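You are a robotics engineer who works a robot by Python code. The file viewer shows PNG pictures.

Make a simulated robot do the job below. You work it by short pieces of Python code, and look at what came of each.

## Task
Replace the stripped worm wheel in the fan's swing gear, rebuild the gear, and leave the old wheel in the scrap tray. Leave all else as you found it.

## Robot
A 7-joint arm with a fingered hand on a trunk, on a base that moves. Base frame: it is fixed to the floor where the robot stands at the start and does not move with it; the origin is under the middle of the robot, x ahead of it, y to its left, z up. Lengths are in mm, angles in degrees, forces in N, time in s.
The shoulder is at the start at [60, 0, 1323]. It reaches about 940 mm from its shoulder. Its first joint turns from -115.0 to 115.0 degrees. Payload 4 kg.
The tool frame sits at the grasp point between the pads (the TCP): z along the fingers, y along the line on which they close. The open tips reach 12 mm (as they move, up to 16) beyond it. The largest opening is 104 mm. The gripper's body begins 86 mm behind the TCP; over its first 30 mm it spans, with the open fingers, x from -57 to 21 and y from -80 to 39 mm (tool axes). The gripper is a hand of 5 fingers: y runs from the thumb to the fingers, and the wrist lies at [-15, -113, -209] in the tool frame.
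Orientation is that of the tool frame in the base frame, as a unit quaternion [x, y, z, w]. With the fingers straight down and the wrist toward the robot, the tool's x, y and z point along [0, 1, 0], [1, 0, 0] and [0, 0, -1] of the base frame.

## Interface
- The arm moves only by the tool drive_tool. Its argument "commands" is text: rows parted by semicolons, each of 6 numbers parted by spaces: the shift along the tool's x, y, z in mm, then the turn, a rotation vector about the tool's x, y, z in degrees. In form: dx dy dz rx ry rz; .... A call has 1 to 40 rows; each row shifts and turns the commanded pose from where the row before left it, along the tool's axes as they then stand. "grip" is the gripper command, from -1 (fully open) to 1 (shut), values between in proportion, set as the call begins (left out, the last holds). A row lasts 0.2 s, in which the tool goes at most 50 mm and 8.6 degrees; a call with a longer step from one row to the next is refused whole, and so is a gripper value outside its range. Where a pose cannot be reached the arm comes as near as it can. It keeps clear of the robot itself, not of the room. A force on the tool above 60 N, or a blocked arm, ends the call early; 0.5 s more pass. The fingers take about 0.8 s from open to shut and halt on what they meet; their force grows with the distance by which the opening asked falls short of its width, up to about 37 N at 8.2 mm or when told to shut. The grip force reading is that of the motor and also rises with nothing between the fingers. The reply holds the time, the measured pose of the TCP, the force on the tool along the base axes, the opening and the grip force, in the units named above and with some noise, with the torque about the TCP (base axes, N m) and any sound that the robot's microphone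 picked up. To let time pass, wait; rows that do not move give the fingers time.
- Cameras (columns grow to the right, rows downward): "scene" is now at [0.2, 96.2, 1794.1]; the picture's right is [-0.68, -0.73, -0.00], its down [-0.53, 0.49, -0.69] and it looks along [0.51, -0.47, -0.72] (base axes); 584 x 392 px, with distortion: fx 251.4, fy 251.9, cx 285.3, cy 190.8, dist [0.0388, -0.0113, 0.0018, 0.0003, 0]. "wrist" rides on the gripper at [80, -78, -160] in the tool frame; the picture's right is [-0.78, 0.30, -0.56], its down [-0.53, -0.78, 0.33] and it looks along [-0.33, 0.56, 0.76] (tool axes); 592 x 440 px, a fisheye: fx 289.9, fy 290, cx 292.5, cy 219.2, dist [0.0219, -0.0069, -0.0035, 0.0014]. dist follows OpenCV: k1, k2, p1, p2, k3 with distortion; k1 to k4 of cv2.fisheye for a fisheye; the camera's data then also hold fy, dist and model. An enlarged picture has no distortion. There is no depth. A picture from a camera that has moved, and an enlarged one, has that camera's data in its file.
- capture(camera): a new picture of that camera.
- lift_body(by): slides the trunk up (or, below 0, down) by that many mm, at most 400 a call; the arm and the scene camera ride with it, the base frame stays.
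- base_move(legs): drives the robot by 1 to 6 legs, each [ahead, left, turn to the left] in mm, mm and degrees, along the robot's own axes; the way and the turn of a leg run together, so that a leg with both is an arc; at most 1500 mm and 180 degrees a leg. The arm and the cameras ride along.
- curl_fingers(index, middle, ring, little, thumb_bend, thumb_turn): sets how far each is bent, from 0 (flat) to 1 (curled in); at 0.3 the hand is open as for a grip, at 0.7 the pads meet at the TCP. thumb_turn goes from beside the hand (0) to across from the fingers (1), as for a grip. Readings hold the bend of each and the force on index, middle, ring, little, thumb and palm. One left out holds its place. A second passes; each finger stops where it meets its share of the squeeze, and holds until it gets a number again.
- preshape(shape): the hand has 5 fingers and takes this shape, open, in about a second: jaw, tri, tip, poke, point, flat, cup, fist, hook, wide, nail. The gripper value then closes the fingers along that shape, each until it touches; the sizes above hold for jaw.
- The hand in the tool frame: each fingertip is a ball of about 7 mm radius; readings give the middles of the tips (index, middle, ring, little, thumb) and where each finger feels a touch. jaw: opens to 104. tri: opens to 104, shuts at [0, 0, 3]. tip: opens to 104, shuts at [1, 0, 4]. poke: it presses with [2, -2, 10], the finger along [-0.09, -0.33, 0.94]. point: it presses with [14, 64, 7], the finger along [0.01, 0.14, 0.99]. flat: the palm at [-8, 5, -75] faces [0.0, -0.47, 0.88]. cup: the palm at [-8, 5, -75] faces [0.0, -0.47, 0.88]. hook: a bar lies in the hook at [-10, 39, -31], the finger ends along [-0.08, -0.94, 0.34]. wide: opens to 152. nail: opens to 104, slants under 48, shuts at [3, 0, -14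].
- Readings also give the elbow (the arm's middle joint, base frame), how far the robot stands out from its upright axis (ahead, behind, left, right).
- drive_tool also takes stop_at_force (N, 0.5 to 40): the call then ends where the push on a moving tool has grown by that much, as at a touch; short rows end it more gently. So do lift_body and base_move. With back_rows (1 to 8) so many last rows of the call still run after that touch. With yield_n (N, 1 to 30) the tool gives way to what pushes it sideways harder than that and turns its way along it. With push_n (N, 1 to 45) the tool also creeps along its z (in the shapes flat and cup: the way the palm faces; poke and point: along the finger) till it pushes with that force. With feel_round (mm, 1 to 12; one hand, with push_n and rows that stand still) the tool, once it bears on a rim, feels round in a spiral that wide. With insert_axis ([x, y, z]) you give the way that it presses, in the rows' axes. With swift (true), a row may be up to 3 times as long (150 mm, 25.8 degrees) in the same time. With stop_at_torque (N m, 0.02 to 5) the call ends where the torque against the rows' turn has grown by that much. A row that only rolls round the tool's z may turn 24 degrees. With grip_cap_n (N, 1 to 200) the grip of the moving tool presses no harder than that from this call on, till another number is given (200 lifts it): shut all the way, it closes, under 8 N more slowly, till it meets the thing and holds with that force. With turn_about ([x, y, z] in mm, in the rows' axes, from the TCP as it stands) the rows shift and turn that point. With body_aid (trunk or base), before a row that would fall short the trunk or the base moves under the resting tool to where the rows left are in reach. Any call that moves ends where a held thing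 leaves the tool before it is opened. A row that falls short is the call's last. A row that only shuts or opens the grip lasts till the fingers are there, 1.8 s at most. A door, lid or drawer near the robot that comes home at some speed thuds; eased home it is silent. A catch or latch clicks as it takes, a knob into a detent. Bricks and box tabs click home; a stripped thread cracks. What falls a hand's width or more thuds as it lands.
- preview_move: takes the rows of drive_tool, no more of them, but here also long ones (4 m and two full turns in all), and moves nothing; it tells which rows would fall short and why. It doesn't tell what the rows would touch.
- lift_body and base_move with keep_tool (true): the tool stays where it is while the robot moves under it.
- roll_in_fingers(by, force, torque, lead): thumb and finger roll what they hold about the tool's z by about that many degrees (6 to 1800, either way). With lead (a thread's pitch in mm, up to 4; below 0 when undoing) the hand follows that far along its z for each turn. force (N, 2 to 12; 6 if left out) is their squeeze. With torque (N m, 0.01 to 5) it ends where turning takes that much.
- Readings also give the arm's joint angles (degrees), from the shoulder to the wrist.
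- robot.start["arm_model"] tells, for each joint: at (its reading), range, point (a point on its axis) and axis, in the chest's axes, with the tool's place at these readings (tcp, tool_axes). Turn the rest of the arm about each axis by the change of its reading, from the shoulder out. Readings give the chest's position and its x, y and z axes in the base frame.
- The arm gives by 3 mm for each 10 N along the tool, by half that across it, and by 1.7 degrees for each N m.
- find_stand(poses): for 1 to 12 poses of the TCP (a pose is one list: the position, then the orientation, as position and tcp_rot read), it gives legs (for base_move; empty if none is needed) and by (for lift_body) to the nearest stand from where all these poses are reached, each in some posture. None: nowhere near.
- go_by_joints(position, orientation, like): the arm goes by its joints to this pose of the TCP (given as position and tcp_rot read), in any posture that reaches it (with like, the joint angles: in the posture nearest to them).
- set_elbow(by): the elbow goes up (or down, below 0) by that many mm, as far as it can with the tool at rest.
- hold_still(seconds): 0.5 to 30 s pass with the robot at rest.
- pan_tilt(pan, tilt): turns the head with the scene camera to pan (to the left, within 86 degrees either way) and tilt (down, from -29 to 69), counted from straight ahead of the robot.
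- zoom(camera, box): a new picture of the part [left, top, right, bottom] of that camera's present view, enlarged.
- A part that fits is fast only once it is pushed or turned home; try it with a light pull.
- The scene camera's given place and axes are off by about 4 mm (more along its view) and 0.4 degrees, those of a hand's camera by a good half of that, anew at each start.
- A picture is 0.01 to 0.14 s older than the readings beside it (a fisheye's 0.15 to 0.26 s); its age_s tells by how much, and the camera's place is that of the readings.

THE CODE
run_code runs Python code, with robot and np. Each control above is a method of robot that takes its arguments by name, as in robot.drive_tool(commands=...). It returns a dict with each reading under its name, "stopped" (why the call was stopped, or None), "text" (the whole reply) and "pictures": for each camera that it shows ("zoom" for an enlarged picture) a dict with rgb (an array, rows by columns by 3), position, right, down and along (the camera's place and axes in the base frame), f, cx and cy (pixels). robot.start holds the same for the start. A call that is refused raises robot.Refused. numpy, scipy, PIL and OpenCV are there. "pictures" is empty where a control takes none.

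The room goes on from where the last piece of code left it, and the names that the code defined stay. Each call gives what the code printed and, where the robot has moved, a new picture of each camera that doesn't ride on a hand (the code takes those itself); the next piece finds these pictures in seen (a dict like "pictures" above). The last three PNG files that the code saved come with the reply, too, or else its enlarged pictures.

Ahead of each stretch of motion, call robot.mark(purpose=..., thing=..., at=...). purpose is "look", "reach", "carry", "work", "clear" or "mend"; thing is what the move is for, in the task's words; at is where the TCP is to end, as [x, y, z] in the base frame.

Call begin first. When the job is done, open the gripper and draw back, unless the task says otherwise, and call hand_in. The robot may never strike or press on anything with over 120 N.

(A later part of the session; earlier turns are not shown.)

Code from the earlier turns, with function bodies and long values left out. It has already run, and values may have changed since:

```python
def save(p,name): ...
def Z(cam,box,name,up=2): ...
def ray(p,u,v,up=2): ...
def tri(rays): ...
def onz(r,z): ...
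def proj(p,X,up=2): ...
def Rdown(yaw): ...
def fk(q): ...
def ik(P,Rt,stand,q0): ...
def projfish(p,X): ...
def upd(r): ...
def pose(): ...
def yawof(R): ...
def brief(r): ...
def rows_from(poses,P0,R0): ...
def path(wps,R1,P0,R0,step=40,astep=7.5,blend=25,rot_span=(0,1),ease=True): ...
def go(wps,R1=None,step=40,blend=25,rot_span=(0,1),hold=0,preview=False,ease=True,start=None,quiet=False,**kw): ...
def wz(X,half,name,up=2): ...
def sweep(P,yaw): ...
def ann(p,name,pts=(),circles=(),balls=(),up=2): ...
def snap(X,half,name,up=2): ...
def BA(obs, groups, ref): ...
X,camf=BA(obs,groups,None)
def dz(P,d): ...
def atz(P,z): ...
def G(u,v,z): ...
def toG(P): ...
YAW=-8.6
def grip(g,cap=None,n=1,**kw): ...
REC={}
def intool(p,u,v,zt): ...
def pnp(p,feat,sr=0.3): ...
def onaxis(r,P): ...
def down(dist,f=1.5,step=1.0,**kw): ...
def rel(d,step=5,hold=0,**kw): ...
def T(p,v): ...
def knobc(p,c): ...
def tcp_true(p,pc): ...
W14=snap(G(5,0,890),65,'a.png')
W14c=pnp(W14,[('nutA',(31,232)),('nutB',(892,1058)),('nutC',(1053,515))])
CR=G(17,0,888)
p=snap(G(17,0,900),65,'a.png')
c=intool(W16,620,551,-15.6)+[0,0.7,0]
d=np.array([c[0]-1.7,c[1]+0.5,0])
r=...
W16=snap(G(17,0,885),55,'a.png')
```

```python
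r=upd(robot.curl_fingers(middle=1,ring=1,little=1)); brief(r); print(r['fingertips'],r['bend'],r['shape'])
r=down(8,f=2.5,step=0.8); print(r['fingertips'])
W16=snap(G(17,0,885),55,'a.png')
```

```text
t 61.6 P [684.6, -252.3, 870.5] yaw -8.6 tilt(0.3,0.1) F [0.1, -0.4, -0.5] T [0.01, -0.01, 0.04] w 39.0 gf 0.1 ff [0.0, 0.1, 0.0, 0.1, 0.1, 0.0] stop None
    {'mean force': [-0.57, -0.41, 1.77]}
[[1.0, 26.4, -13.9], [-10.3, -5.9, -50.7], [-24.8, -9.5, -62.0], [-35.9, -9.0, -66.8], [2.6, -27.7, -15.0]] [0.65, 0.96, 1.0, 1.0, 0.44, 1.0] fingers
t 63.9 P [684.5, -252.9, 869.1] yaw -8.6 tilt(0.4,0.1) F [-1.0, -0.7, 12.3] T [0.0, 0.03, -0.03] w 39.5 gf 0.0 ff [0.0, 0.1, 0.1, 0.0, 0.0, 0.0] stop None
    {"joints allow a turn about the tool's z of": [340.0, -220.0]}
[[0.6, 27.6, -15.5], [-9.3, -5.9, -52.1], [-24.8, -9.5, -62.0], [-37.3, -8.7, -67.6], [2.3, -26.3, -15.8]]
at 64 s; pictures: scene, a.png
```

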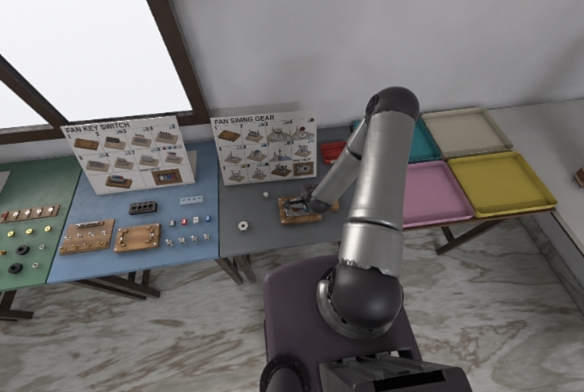

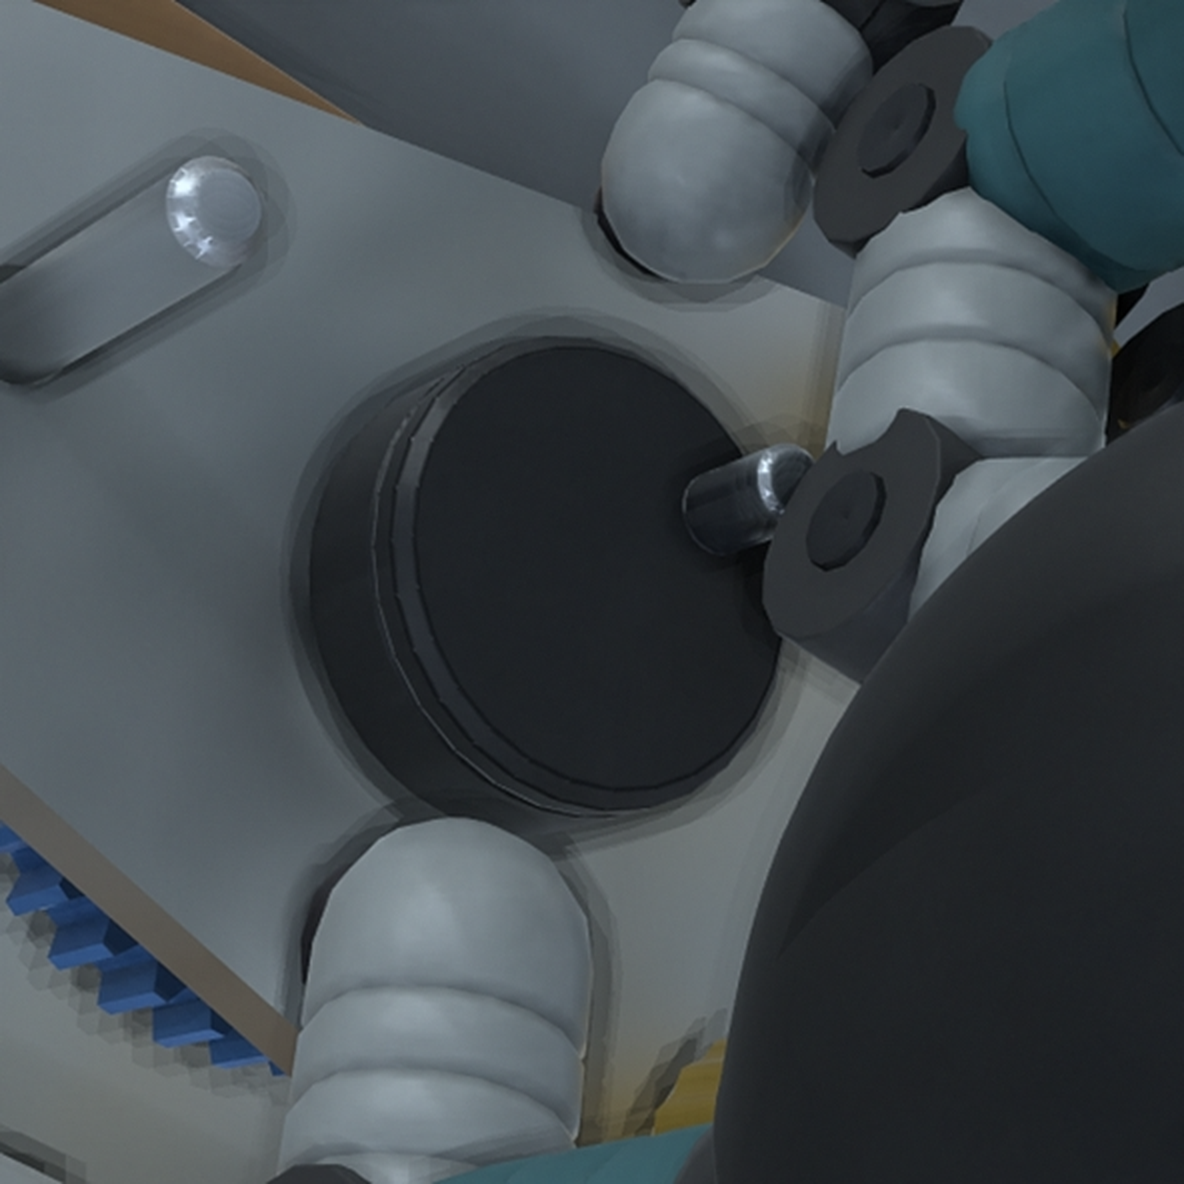

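```python
r=upd(robot.drive_tool(commands='; '.join(['0 0 0 0 0 0']*4),push_n=3)); brief(r)
r=upd(robot.drive_tool(commands='; '.join(['0 0 0 0 0 0']*8),push_n=3,grip=1,grip_cap_n=6)); brief(r); print(r['fingertips'],r['shape'])
W16=snap(G(17,0,885),55,'a.png')
```

```text
t 64.8 P [683.6, -253.2, 869.6] yaw -8.6 tilt(0.4,0.1) F [1.1, -1.6, 3.0] T [0.04, 0.02, 0.0] w 39.5 gf 0.3 ff [0.5, 0.1, 0.1, 0.0, 0.3, 0.0] stop None
    {'mean force': [-0.56, -0.87, 8.04], 'touch': [[4.8, 22.8, -7.3], None, None, None, [-1.8, -26.7, -6.8]], "joints allow a turn about the tool's z of": [340.0, -220.0]}
t 67.2 P [683.2, -251.9, 870.7] yaw -8.5 tilt(0.4,0.1) F [-1.2, -0.7, 2.0] T [0.02, -0.07, -0.03] w 13.1 gf 6.1 ff [0.0, 0.0, 0.0, 0.0, 0.0, 0.1] stop None
    {'mean force': [-0.74, -1.45, 3.46], "joints allow a turn about the tool's z of": [340.0, -220.0]}
[[2.3, 13.4, -12.6], [-9.1, -3.6, -54.9], [-23.9, -7.2, -62.1], [-36.8, -5.8, -66.8], [3.0, -16.2, -14.7]] nail
at 67 s; pictures: scene, a.png
```

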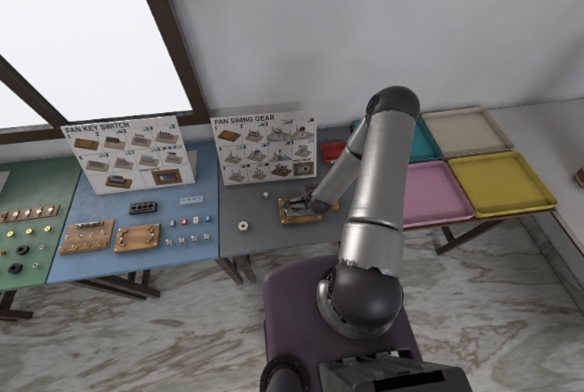

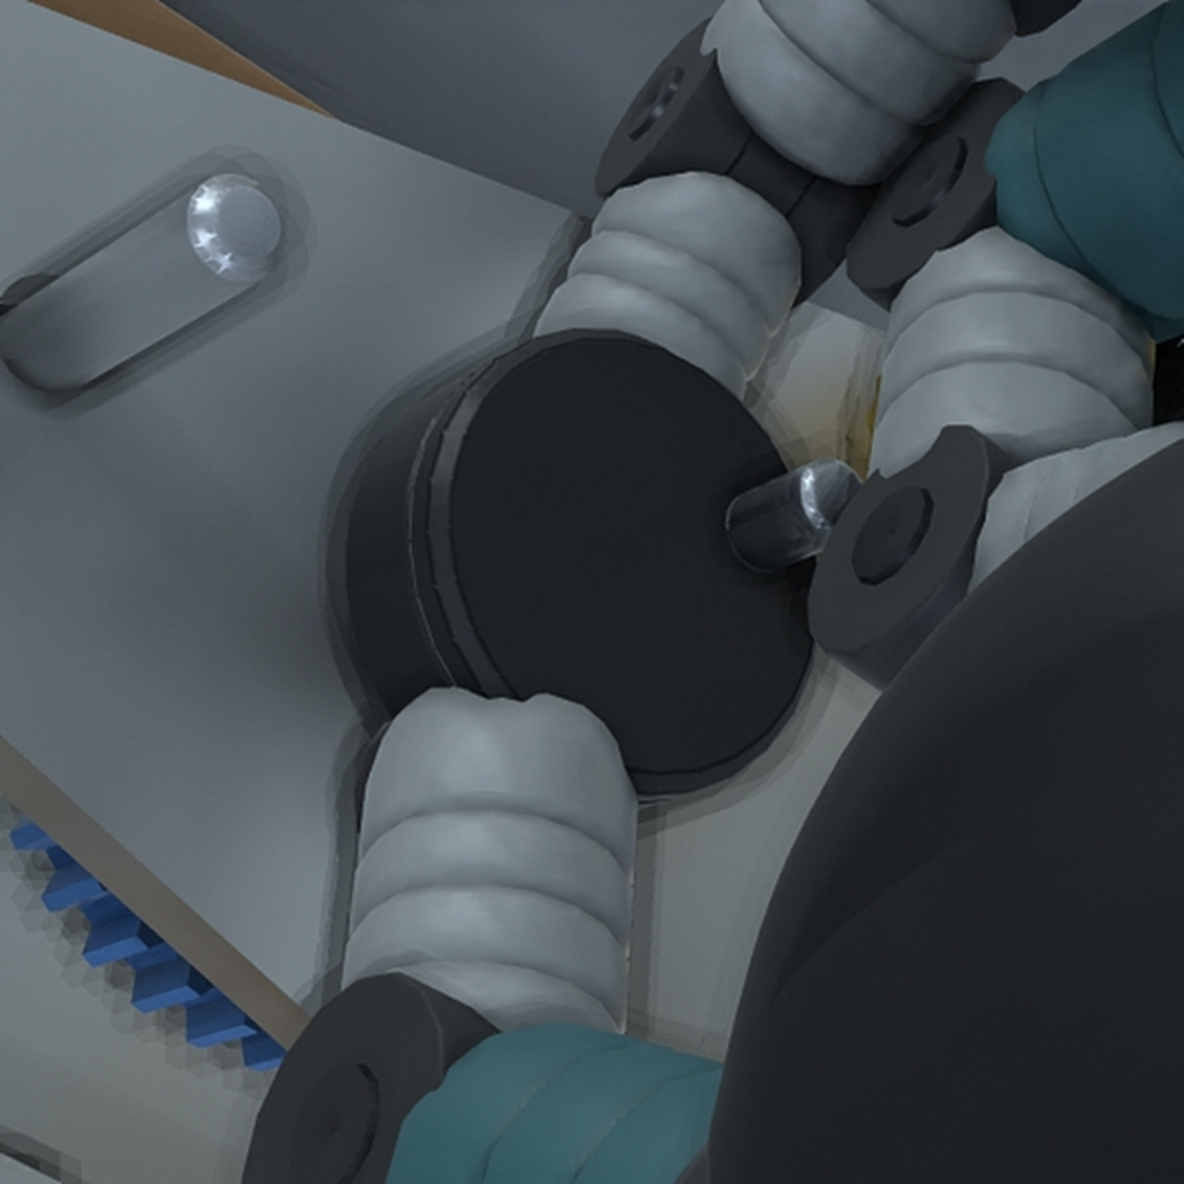

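```python
REC['crank_seat_nail']=pose()
robot.mark(purpose='work',thing='black crank',at=list(pose()[0]+[0,0,24]))
r=upd(robot.drive_tool(commands='0 0 -2 0 0 0; 0 0 -4 0 0 0; 0 0 -4 0 0 0; 0 0 -3 0 0 0',grip=1,grip_cap_n=14)); brief(r); print(r['fingertips'])
W17=snap(G(17,0,893),55,'a.png')
```

```text
t 68.8 P [682.9, -253.2, 881.2] yaw -8.6 tilt(0.3,0.1) F [-0.7, 0.2, -4.8] T [-0.03, -0.05, 0.02] w 11.0 gf 14.0 ff [13.9, 0.0, 0.0, 0.0, 14.6, 0.0] stop None
    {'touch': [[3.1, 11.8, -12.5], None, None, None, [2.1, -14.3, -14.2]], "joints allow a turn about the tool's z of": [340.0, -220.0]}
[[2.6, 13.4, -12.9], [-8.8, -1.7, -58.7], [-24.6, -4.6, -65.2], [-37.3, -6.3, -69.9], [2.6, -15.5, -14.3]]
at 69 s; pictures: scene, a.png
```

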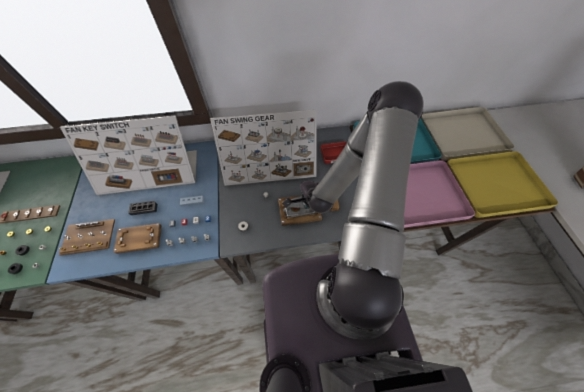

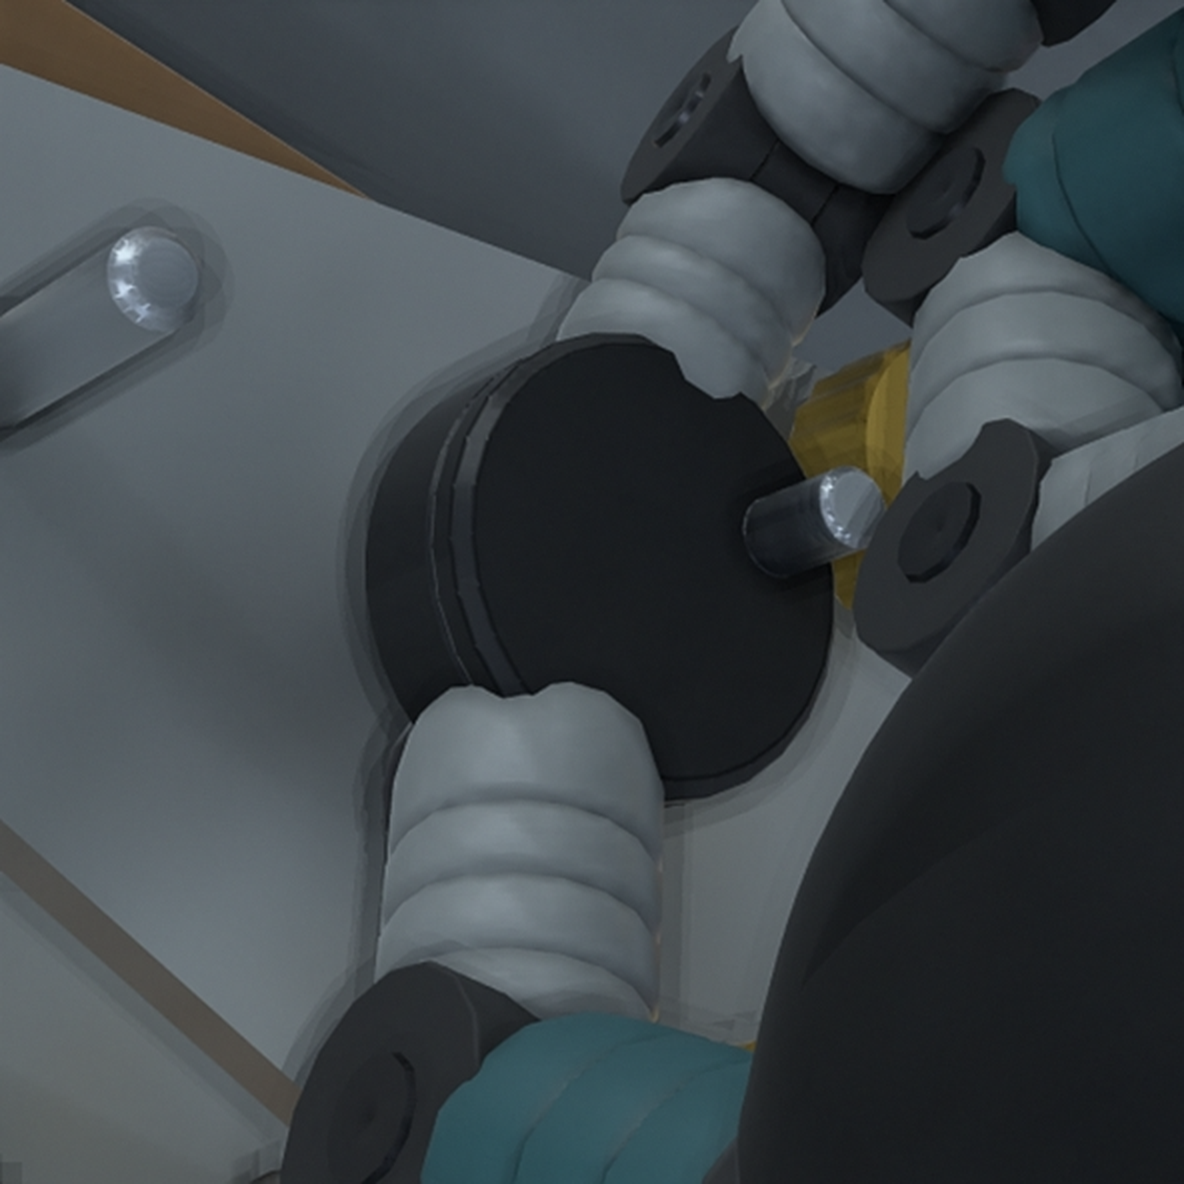

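```python
r=upd(robot.drive_tool(commands='0 0 -2 0 0 0; 0 0 -3 0 0 0; 0 0 -3 0 0 0; 0 0 -3 0 0 0',grip=1,grip_cap_n=20)); brief(r); print(r['fingertips'])
if 'touch' in r and abs(r['contact_force'][2])<2:
    r=upd(robot.drive_tool(commands='0 0 -4 0 0 0; 0 0 -4 0 0 0',grip=1,grip_cap_n=6)); brief(r); print(r['fingertips'])
W17=snap(G(10,0,893),65,'a.png')
```

```text
t 69.9 P [684.7, -251.4, 892.3] yaw -8.6 tilt(0.4,0.1) F [0.2, -0.8, -0.6] T [-0.01, 0.0, 0.0] w 11.0 gf 20.1 ff [22.2, 0.1, 0.0, 0.0, 22.6, 0.0] stop None
    {'touch': [[3.2, 11.9, -13.1], None, None, None, [2.2, -13.8, -15.0]], "joints allow a turn about the tool's z of": [340.0, -220.0], 'heard': 'pop'}
[[2.6, 13.4, -12.9], [-8.8, -1.7, -58.7], [-24.6, -4.6, -65.2], [-35.4, -5.9, -70.6], [1.7, -16.4, -14.7]]
t 71.0 P [682.7, -253.1, 899.9] yaw -8.6 tilt(0.3,0.1) F [0.3, -0.1, -0.8] T [0.0, -0.03, 0.0] w 11.9 gf 6.3 ff [10.3, 0.0, 0.0, 0.0, 10.8, 0.0] stop None
    {'touch': [[3.9, 12.5, -12.7], None, None, None, [4.1, -14.0, -15.1]], "joints allow a turn about the tool's z of": [340.0, -230.0]}
[[3.3, 14.3, -11.8], [-8.8, -1.7, -58.7], [-24.6, -4.6, -65.2], [-35.4, -5.9, -70.6], [3.9, -15.7, -15.0]]
at 71 s; pictures: scene, a.png
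```

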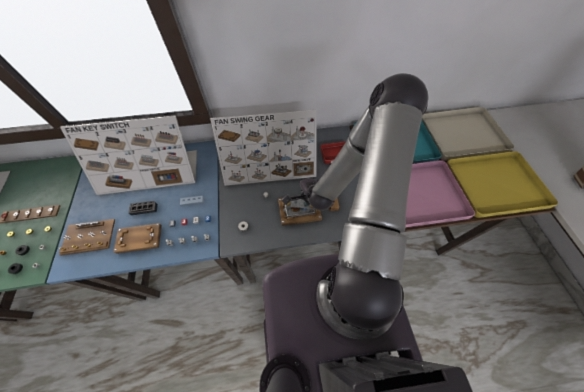

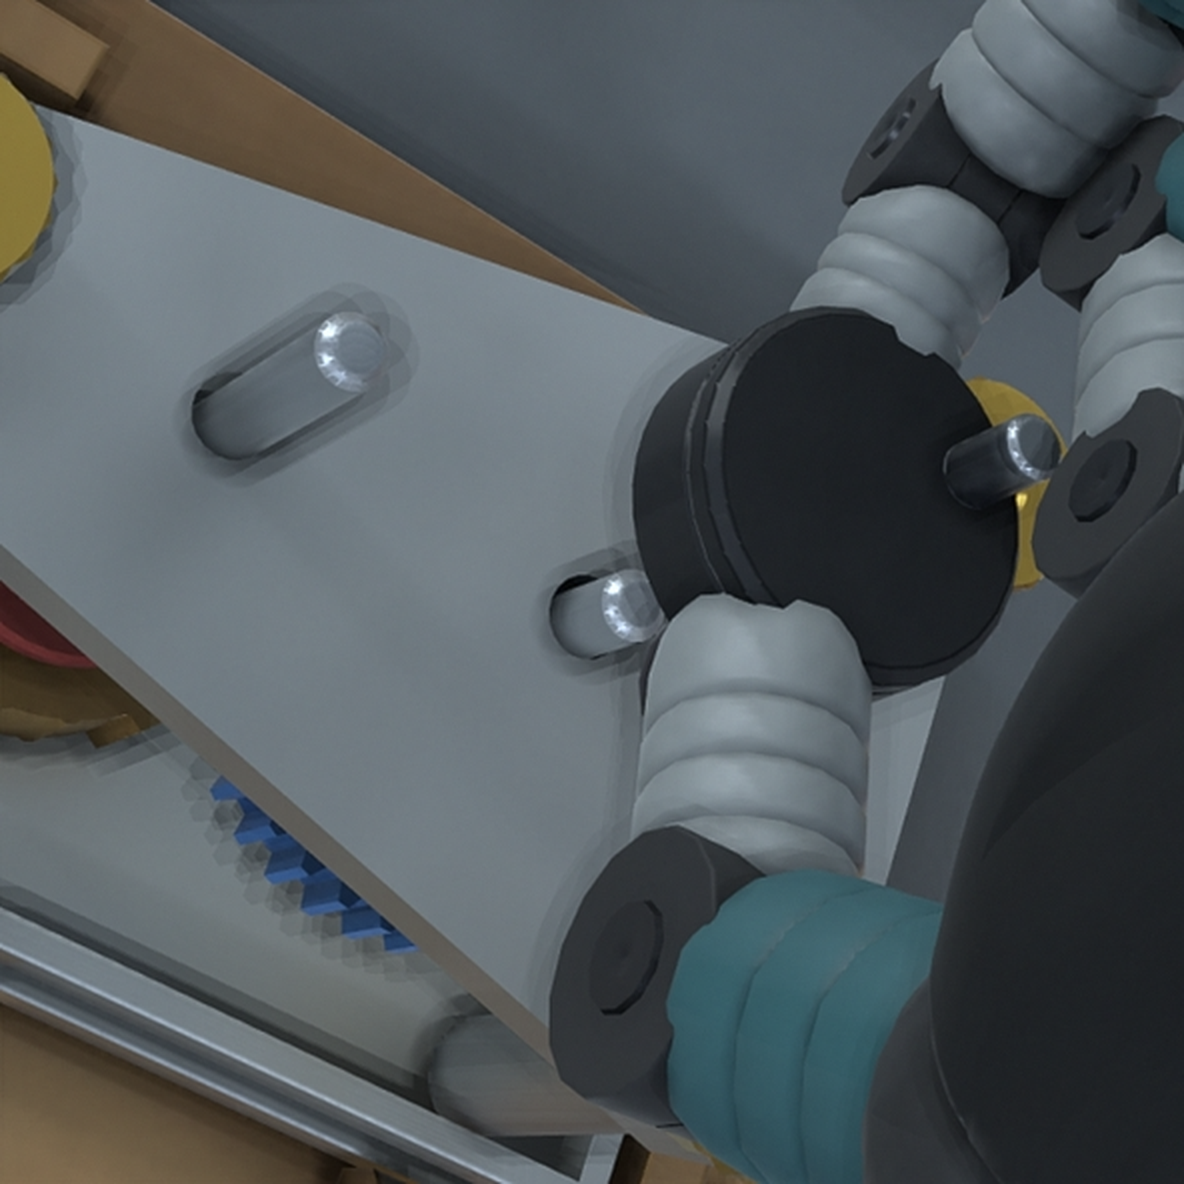

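```python
def push(f,n=6,**kw):
    r=upd(robot.drive_tool(commands='; '.join(['0 0 0 0 0 0']*n),push_n=f,**kw)); brief(r); return r
robot.mark(purpose='carry',thing='black crank',at=list(G(-195,85,795)))
P,R=pose()
r=go([atz(P,922),G(-100,45,922),G(-195,85,880),G(-195,85,803)],Rdown(YAW),blend=35,hold=1)
r=push(2,n=7)
W18=snap(G(-195,85,810),55,'a.png')
```

```text
t 73.8 P [797.2, -51.1, 802.4] yaw -8.5 tilt(0.1,-0.1) F [-0.5, -0.4, 0.0] T [-0.04, 0.02, -0.01] w 11.9 gf 5.9 ff [9.8, 0.0, 0.0, 0.1, 9.9, 0.0] stop None
    {'touch': [[2.2, 12.8, -11.5], None, None, None, [2.6, -13.8, -15.5]], "joints allow a turn about the tool's z of": [120.0, -150.0]}
t 75.7 P [798.8, -52.3, 797.7] yaw -8.5 tilt(0.0,0.0) F [0.1, 0.6, -0.7] T [0.0, -0.02, 0.02] w 12.7 gf 5.8 ff [10.0, 0.0, 0.0, 0.0, 10.2, 0.0] stop None
    {'mean force': [0.09, -0.1, -0.03], 'touch': [[3.8, 11.8, -12.8], None, None, None, [3.2, -13.8, -14.0]], "joints allow a turn about the tool's z of": [120.0, -150.0]}
at 76 s; pictures: scene, a.png
```

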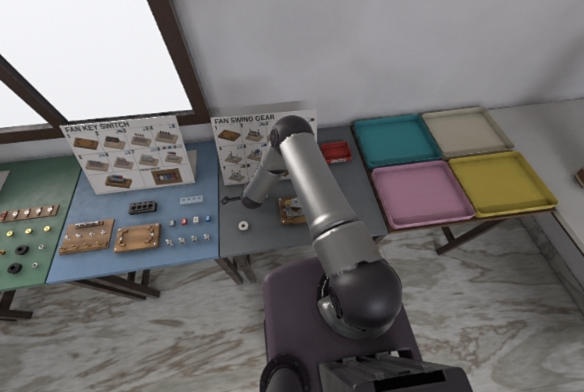

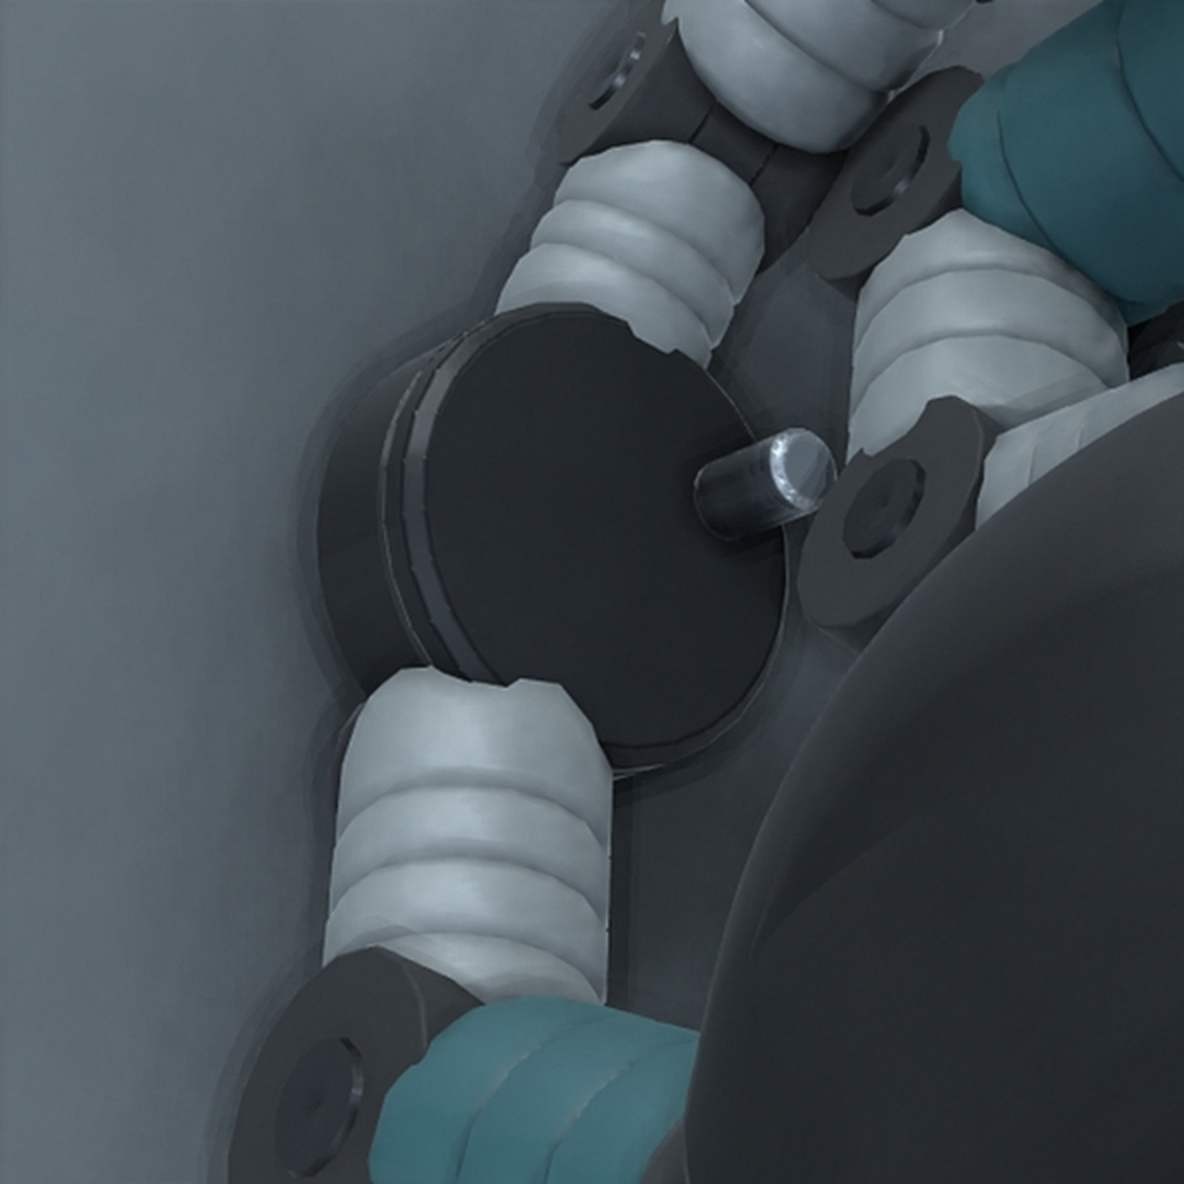

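```python
r=push(2.5,n=7); print(r['joint angles'])
if r['mean force'][2]<0.5 and r['contact_force'][2]<1.5: r=push(2.5,n=5)
W18=snap(G(-195,85,810),55,'a.png')
```

```text
t 77.3 P [797.1, -51.8, 792.2] yaw -8.4 tilt(0.2,-0.0) F [-0.4, -0.1, 3.5] T [0.02, -0.03, 0.06] w 13.4 gf 5.9 ff [12.6, 0.0, 0.0, 0.0, 12.5, 0.0] stop None
    {'mean force': [-0.11, 0.0, 0.8], 'touch': [[4.8, 13.0, -12.9], None, None, None, [2.3, -14.3, -13.8]], "joints allow a turn about the tool's z of": [110.0, -150.0]}
[-11.8, 88.8, 20.4, 81.7, 40.0, -37.7, -37.1]
at 77 s; pictures: scene, a.png
```

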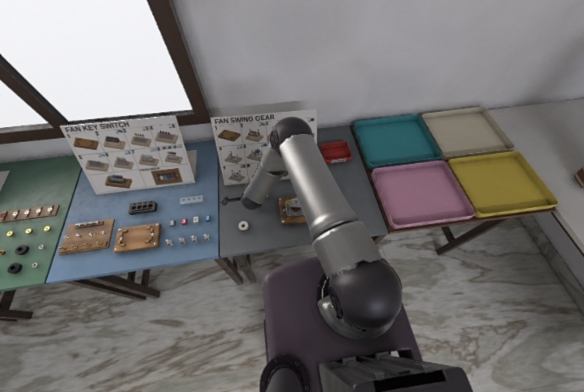

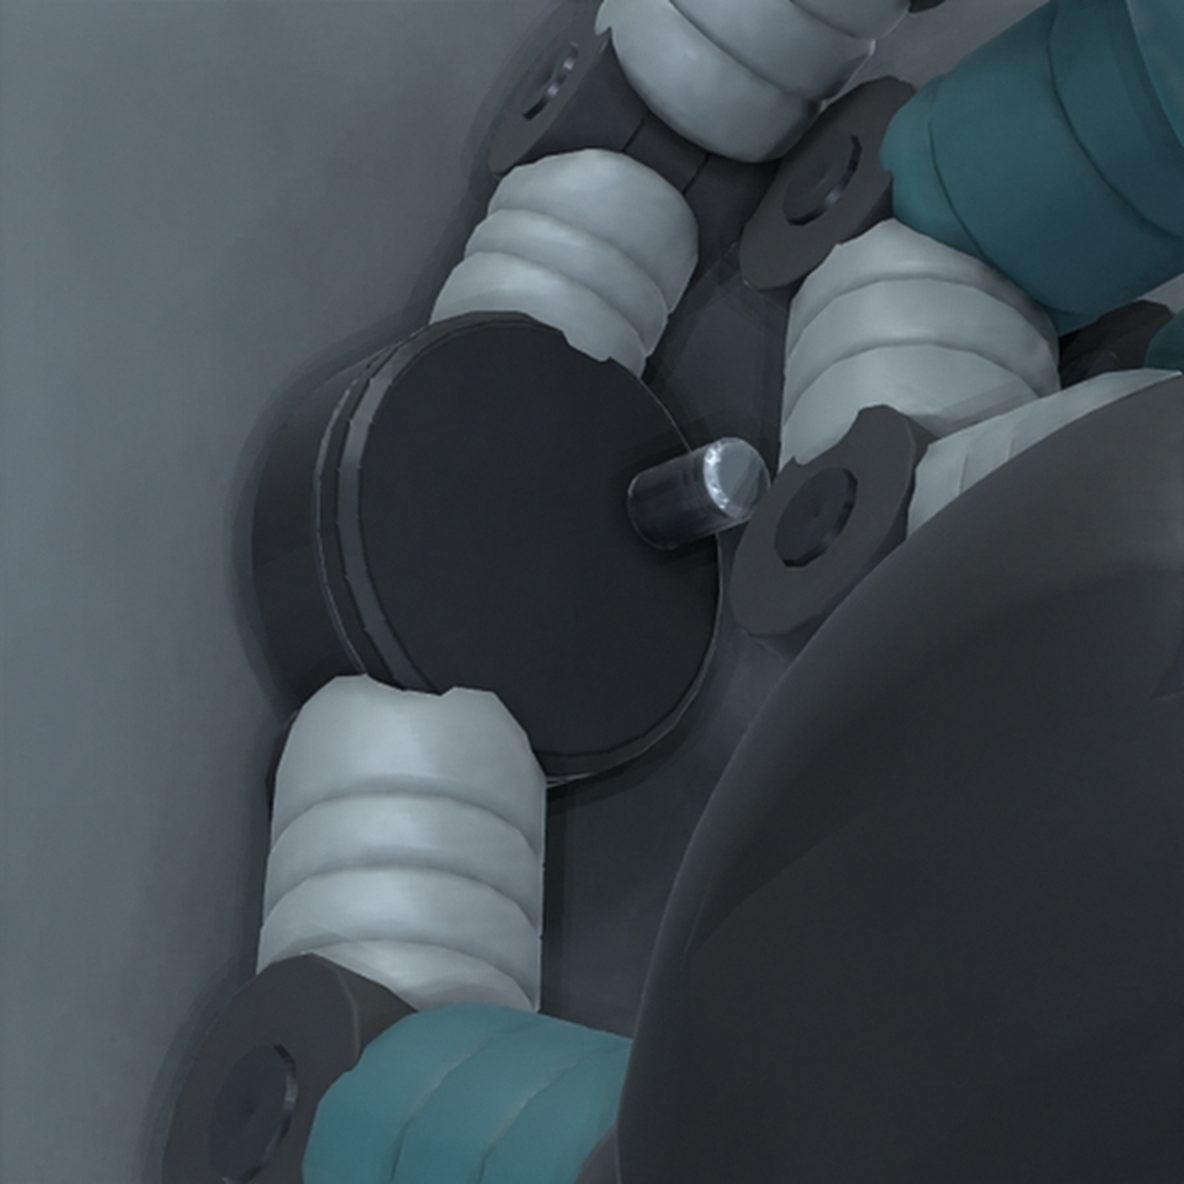

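```python
REC['crank_park']=pose()
robot.mark(purpose='clear',thing='black crank',at=list(pose()[0]+[0,0,50]))
r=upd(robot.drive_tool(commands='0 0 -0.5 0 0 0; 0 0 -1 0 0 0; 0 0 -2 0 0 0; 0 0 -6 0 0 0; 0 0 -18 0 0 0; 0 0 -30 0 0 0; 0 0 -20 0 0 0',grip=0.25)); brief(r)
Wcr=snap(G(-170,85,805),60,'b.png')
robot.mark(purpose='reach',thing='left thumb nut',at=list(G(-50,0,889)))
r=upd(robot.preshape(shape='tip'))
r=go([G(-150,60,925),G(-50,0,930),G(-50,0,903)],Rdown(YAW),blend=35,hold=1,grip=0.35)
W19=snap(G(-40,0,880),70,'a.png')
```

```text
t 80.0 P [798.4, -50.5, 869.6] yaw -8.5 tilt(0.0,0.0) F [0.0, -0.6, 0.3] T [0.0, -0.02, -0.01] w 39.0 gf 0.0 ff [0.1, 0.0, 0.1, 0.1, 0.0, 0.1] stop None
    {"joints allow a turn about the tool's z of": [320.0, -200.0]}
t 83.2 P [691.2, -184.2, 902.7] yaw -8.4 tilt(0.0,0.0) F [0.4, -0.1, 0.1] T [-0.01, 0.01, -0.03] w 34.2 gf 0.1 ff [0.0, 0.0, 0.1, 0.0, 0.0, 0.1] stop None
    {"joints allow a turn about the tool's z of": [330.0, -230.0]}
at 83 s; pictures: scene, b.png, a.png
```

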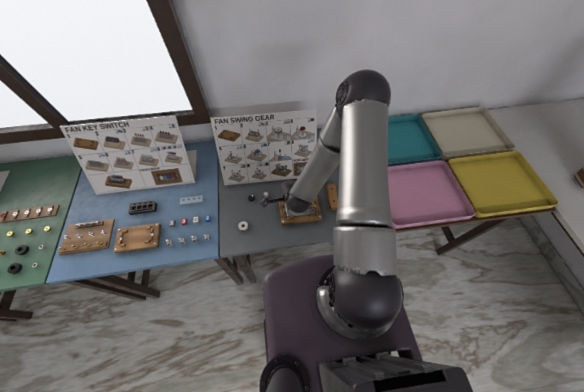

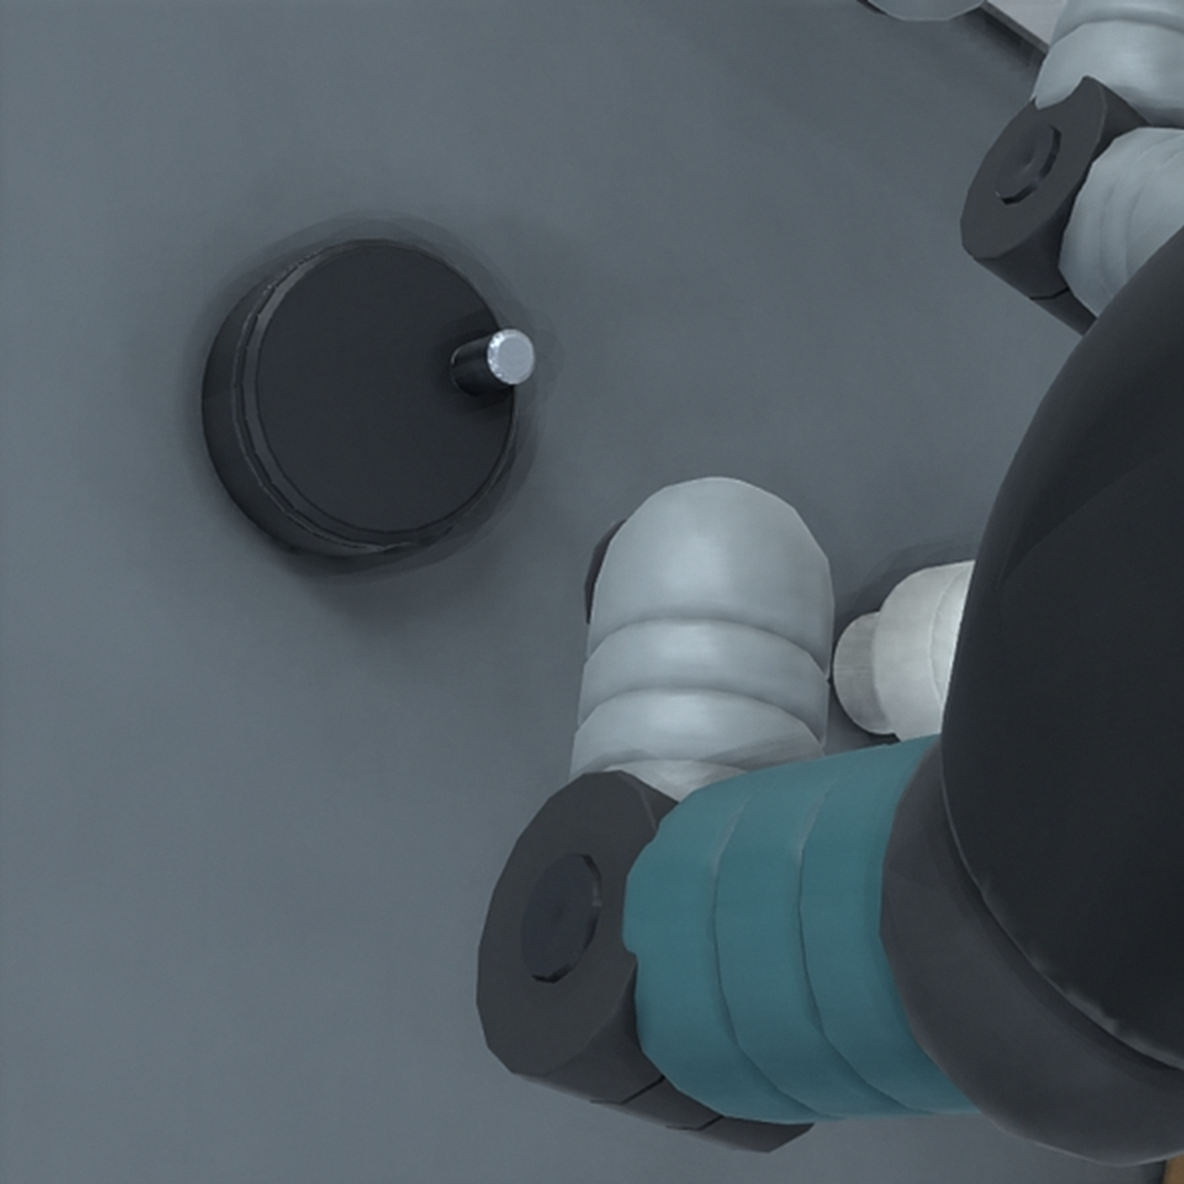

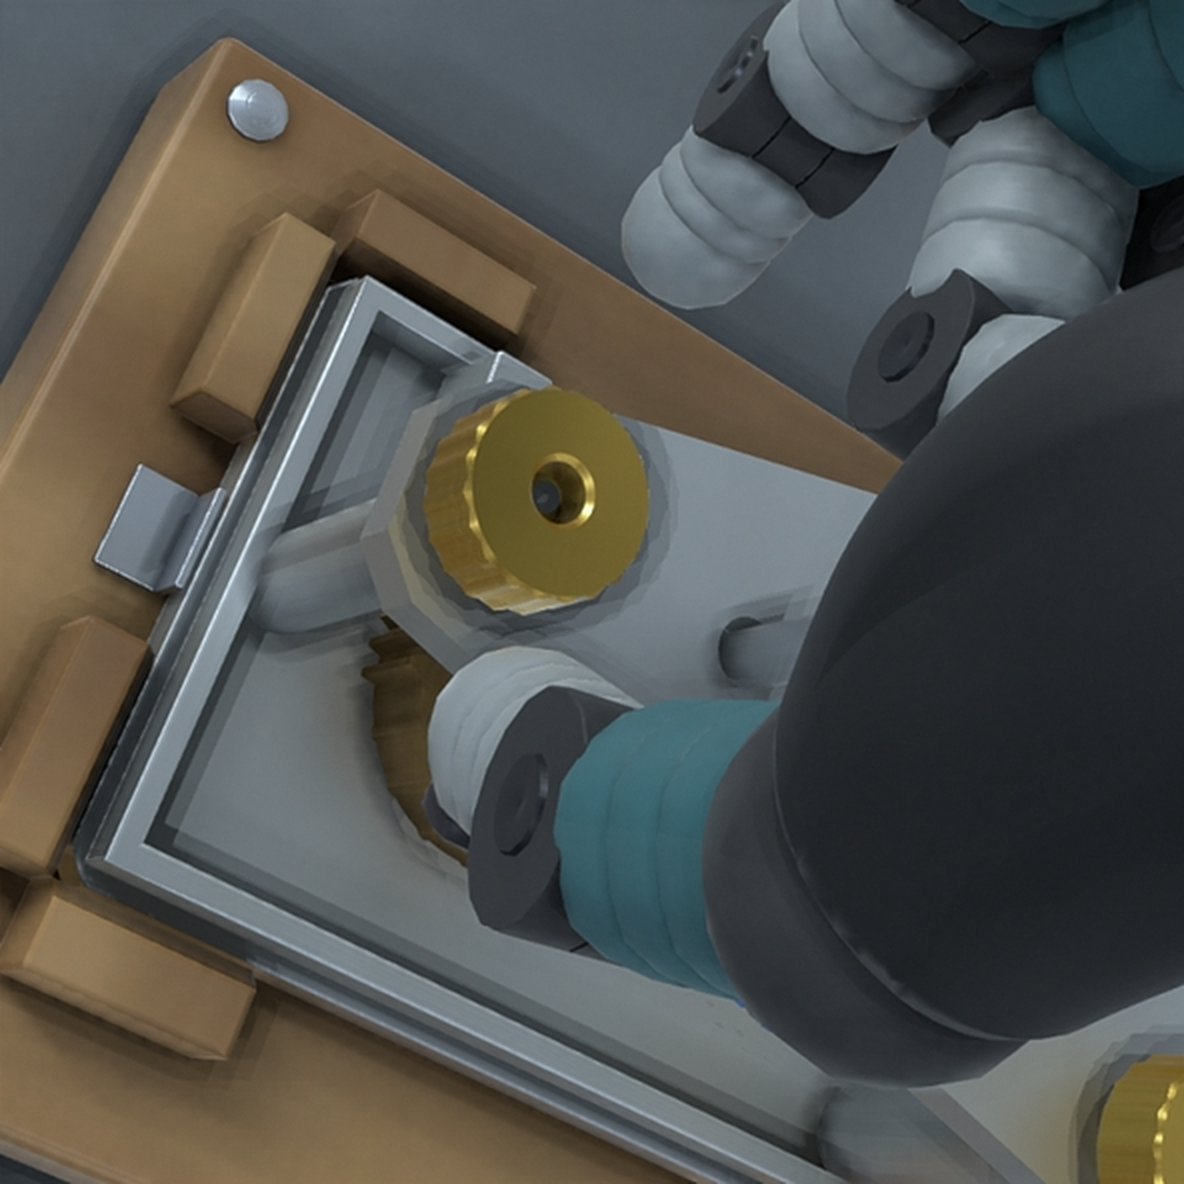

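```python
X['hFL']=G(-58.2,-35.2,833); X['hBR']=G(58.8,35.3,833)
W19c=pnp(W19,[('nutA',(563,490)),('scr4',(258,110)),('hBL',(367,276)),('hFL',(104,862))])
Tt=tcp_true(W19,W19c); print(toG(Tt))
d=G(-50,0,888.8)-Tt; print(d)
r=rel(d,step=8,hold=1)
REC['nutA_seat']=pose()
W20=snap(G(-50,0,885),45,'b.png')
robot.mark(purpose='work',thing='left thumb nut',at=list(pose()[0]+[0,0,8]))
r=upd(robot.roll_in_fingers(by=-180,force=8,lead=-1)); print(r['text'])
W21=snap(G(-50,0,885),45,'a.png')
```

```text
pnp [ 1.35 -0.    1.35  0.16 -0.01 -0.3 ] res px 1.5
[-48.57  -0.17 903.79]
[  0.37   1.33 -15.  ]
t 84.1 P [691.6, -182.5, 887.8] yaw -8.5 tilt(0.0,0.0) F [-0.3, 0.3, -0.4] T [-0.01, -0.01, -0.02] w 34.0 gf 0.0 ff [0.0, 0.1, 0.1, 0.1, 0.1, 0.0] stop None
    {"joints allow a turn about the tool's z of": [330.0, -230.0]}
t: 110.1
position: [683.1, -193.2, 888.8]
tcp_rot: [-0.337, 0.942, -0.01, -0.007]
contact_force: [-9.1, -4.6, 1.8]
mean force: [-2.25, -1.95, 0.08]
wrist_torque: [0.03, 0.05, 0.04]
width: 1.5
gripper_force: 17.9
shape: tip
bend: [0.7, 0.93, 0.95, 0.96, 0.67, 1.0]
finger forces: [10.7, 0.0, 0.0, 0.1, 1.7, 0.0]
fingertips: [[1.9, 3.7, 4.4], [-9.4, -4.0, -46.9], [-24.3, -6.5, -55.5], [-36.8, -8.0, -62.7], [0.8, -9.9, 2.1]]
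touch: [[-2.8, 6.3, 3.7], -, -, -, [-3.6, -4.5, 1.8]]
joint angles: [35.0, 93.6, 55.7, 79.1, -46.7, 65.8, -113.9]
elbow: [532.1, -434.3, 1296.3]
trunk travel left (down, up): [-899.0, 91.0]
robot x, y, heading: [222.1, -183.2, -8.8]
stands out: [615.0, 276.0, 276.0, 285.0]
chest position: [222.0, -183.4, 1319.7]
chest axes: [[0.9881, -0.154, -0.001], [0.154, 0.9881, 0.0004], [0.0009, -0.0006, 1.0]]
head pan, tilt: [-8.0, 59.9]
fingers rolled: -158.0
strokes: 3
stopped: the grip shut on nothing
at 110 s; pictures: scene, b.png, a.png
```

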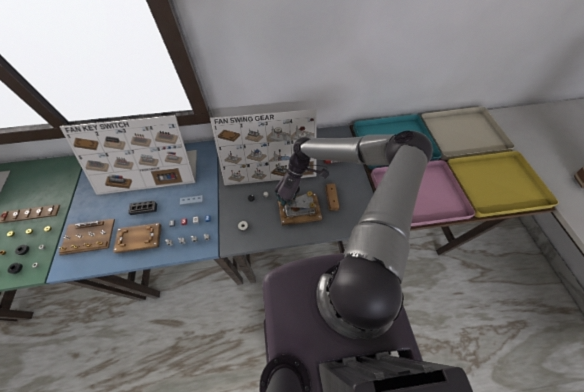

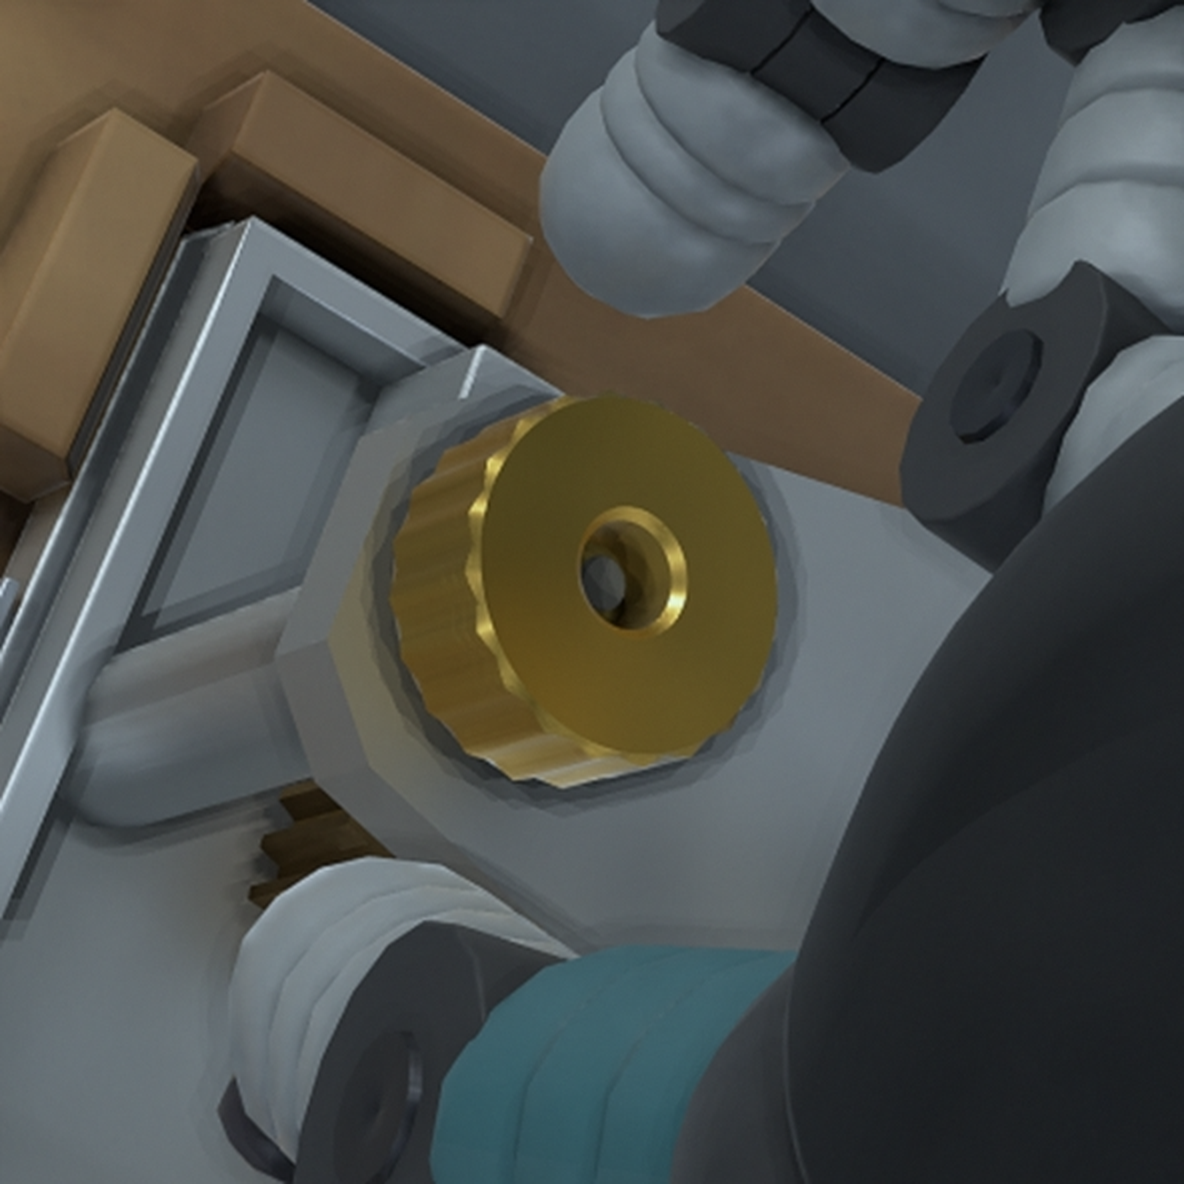

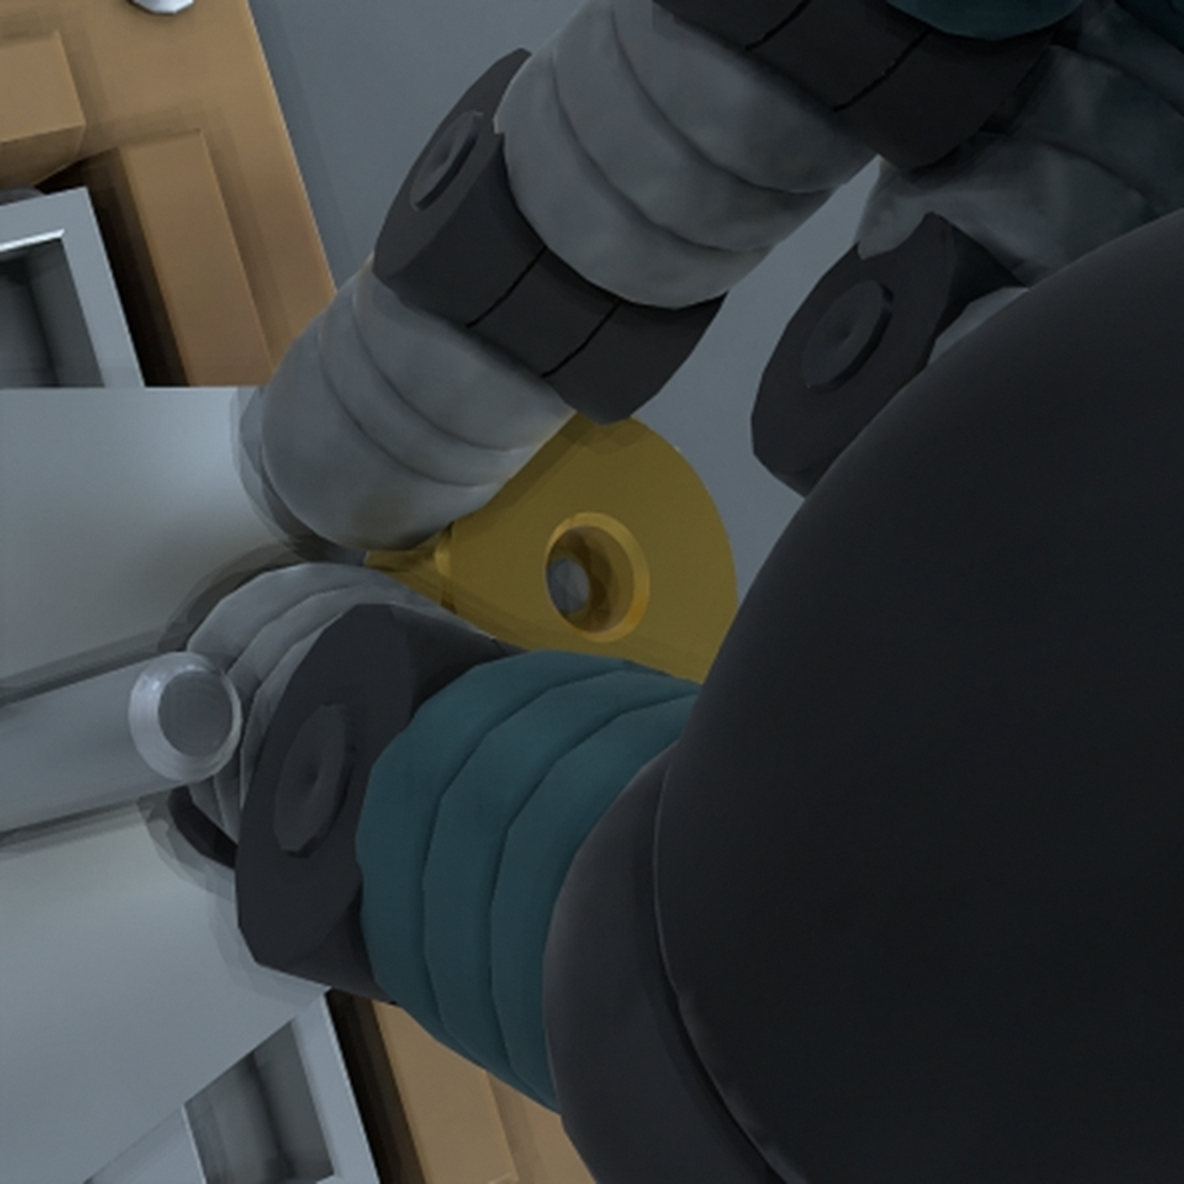

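```python
robot.mark(purpose='mend',thing='left thumb nut',at=list(G(-50,0,889)))
r=grip(0.35,cap=8,n=2); print(r['joint angles'])
W22=snap(G(-40,0,880),70,'a.png')
```

```text
t 112.6 P [682.2, -195.2, 889.7] yaw 129.4 tilt(-0.5,-1.3) F [0.0, 0.4, -0.1] T [0.02, 0.01, 0.0] w 35.2 gf 0.1 ff [0.0, 0.1, 0.0, 0.1, 0.0, 0.0] stop None
    {'mean force': [-0.42, -0.83, -0.3], "joints allow a turn about the tool's z of": [360.0, -100.0]}
   tips [0.5, 23.2, 3.3] [0.2, -24.7, 2.9]
[35.1, 93.5, 55.6, 79.1, -46.6, 65.9, -114.1]
at 113 s; pictures: scene, a.png
```

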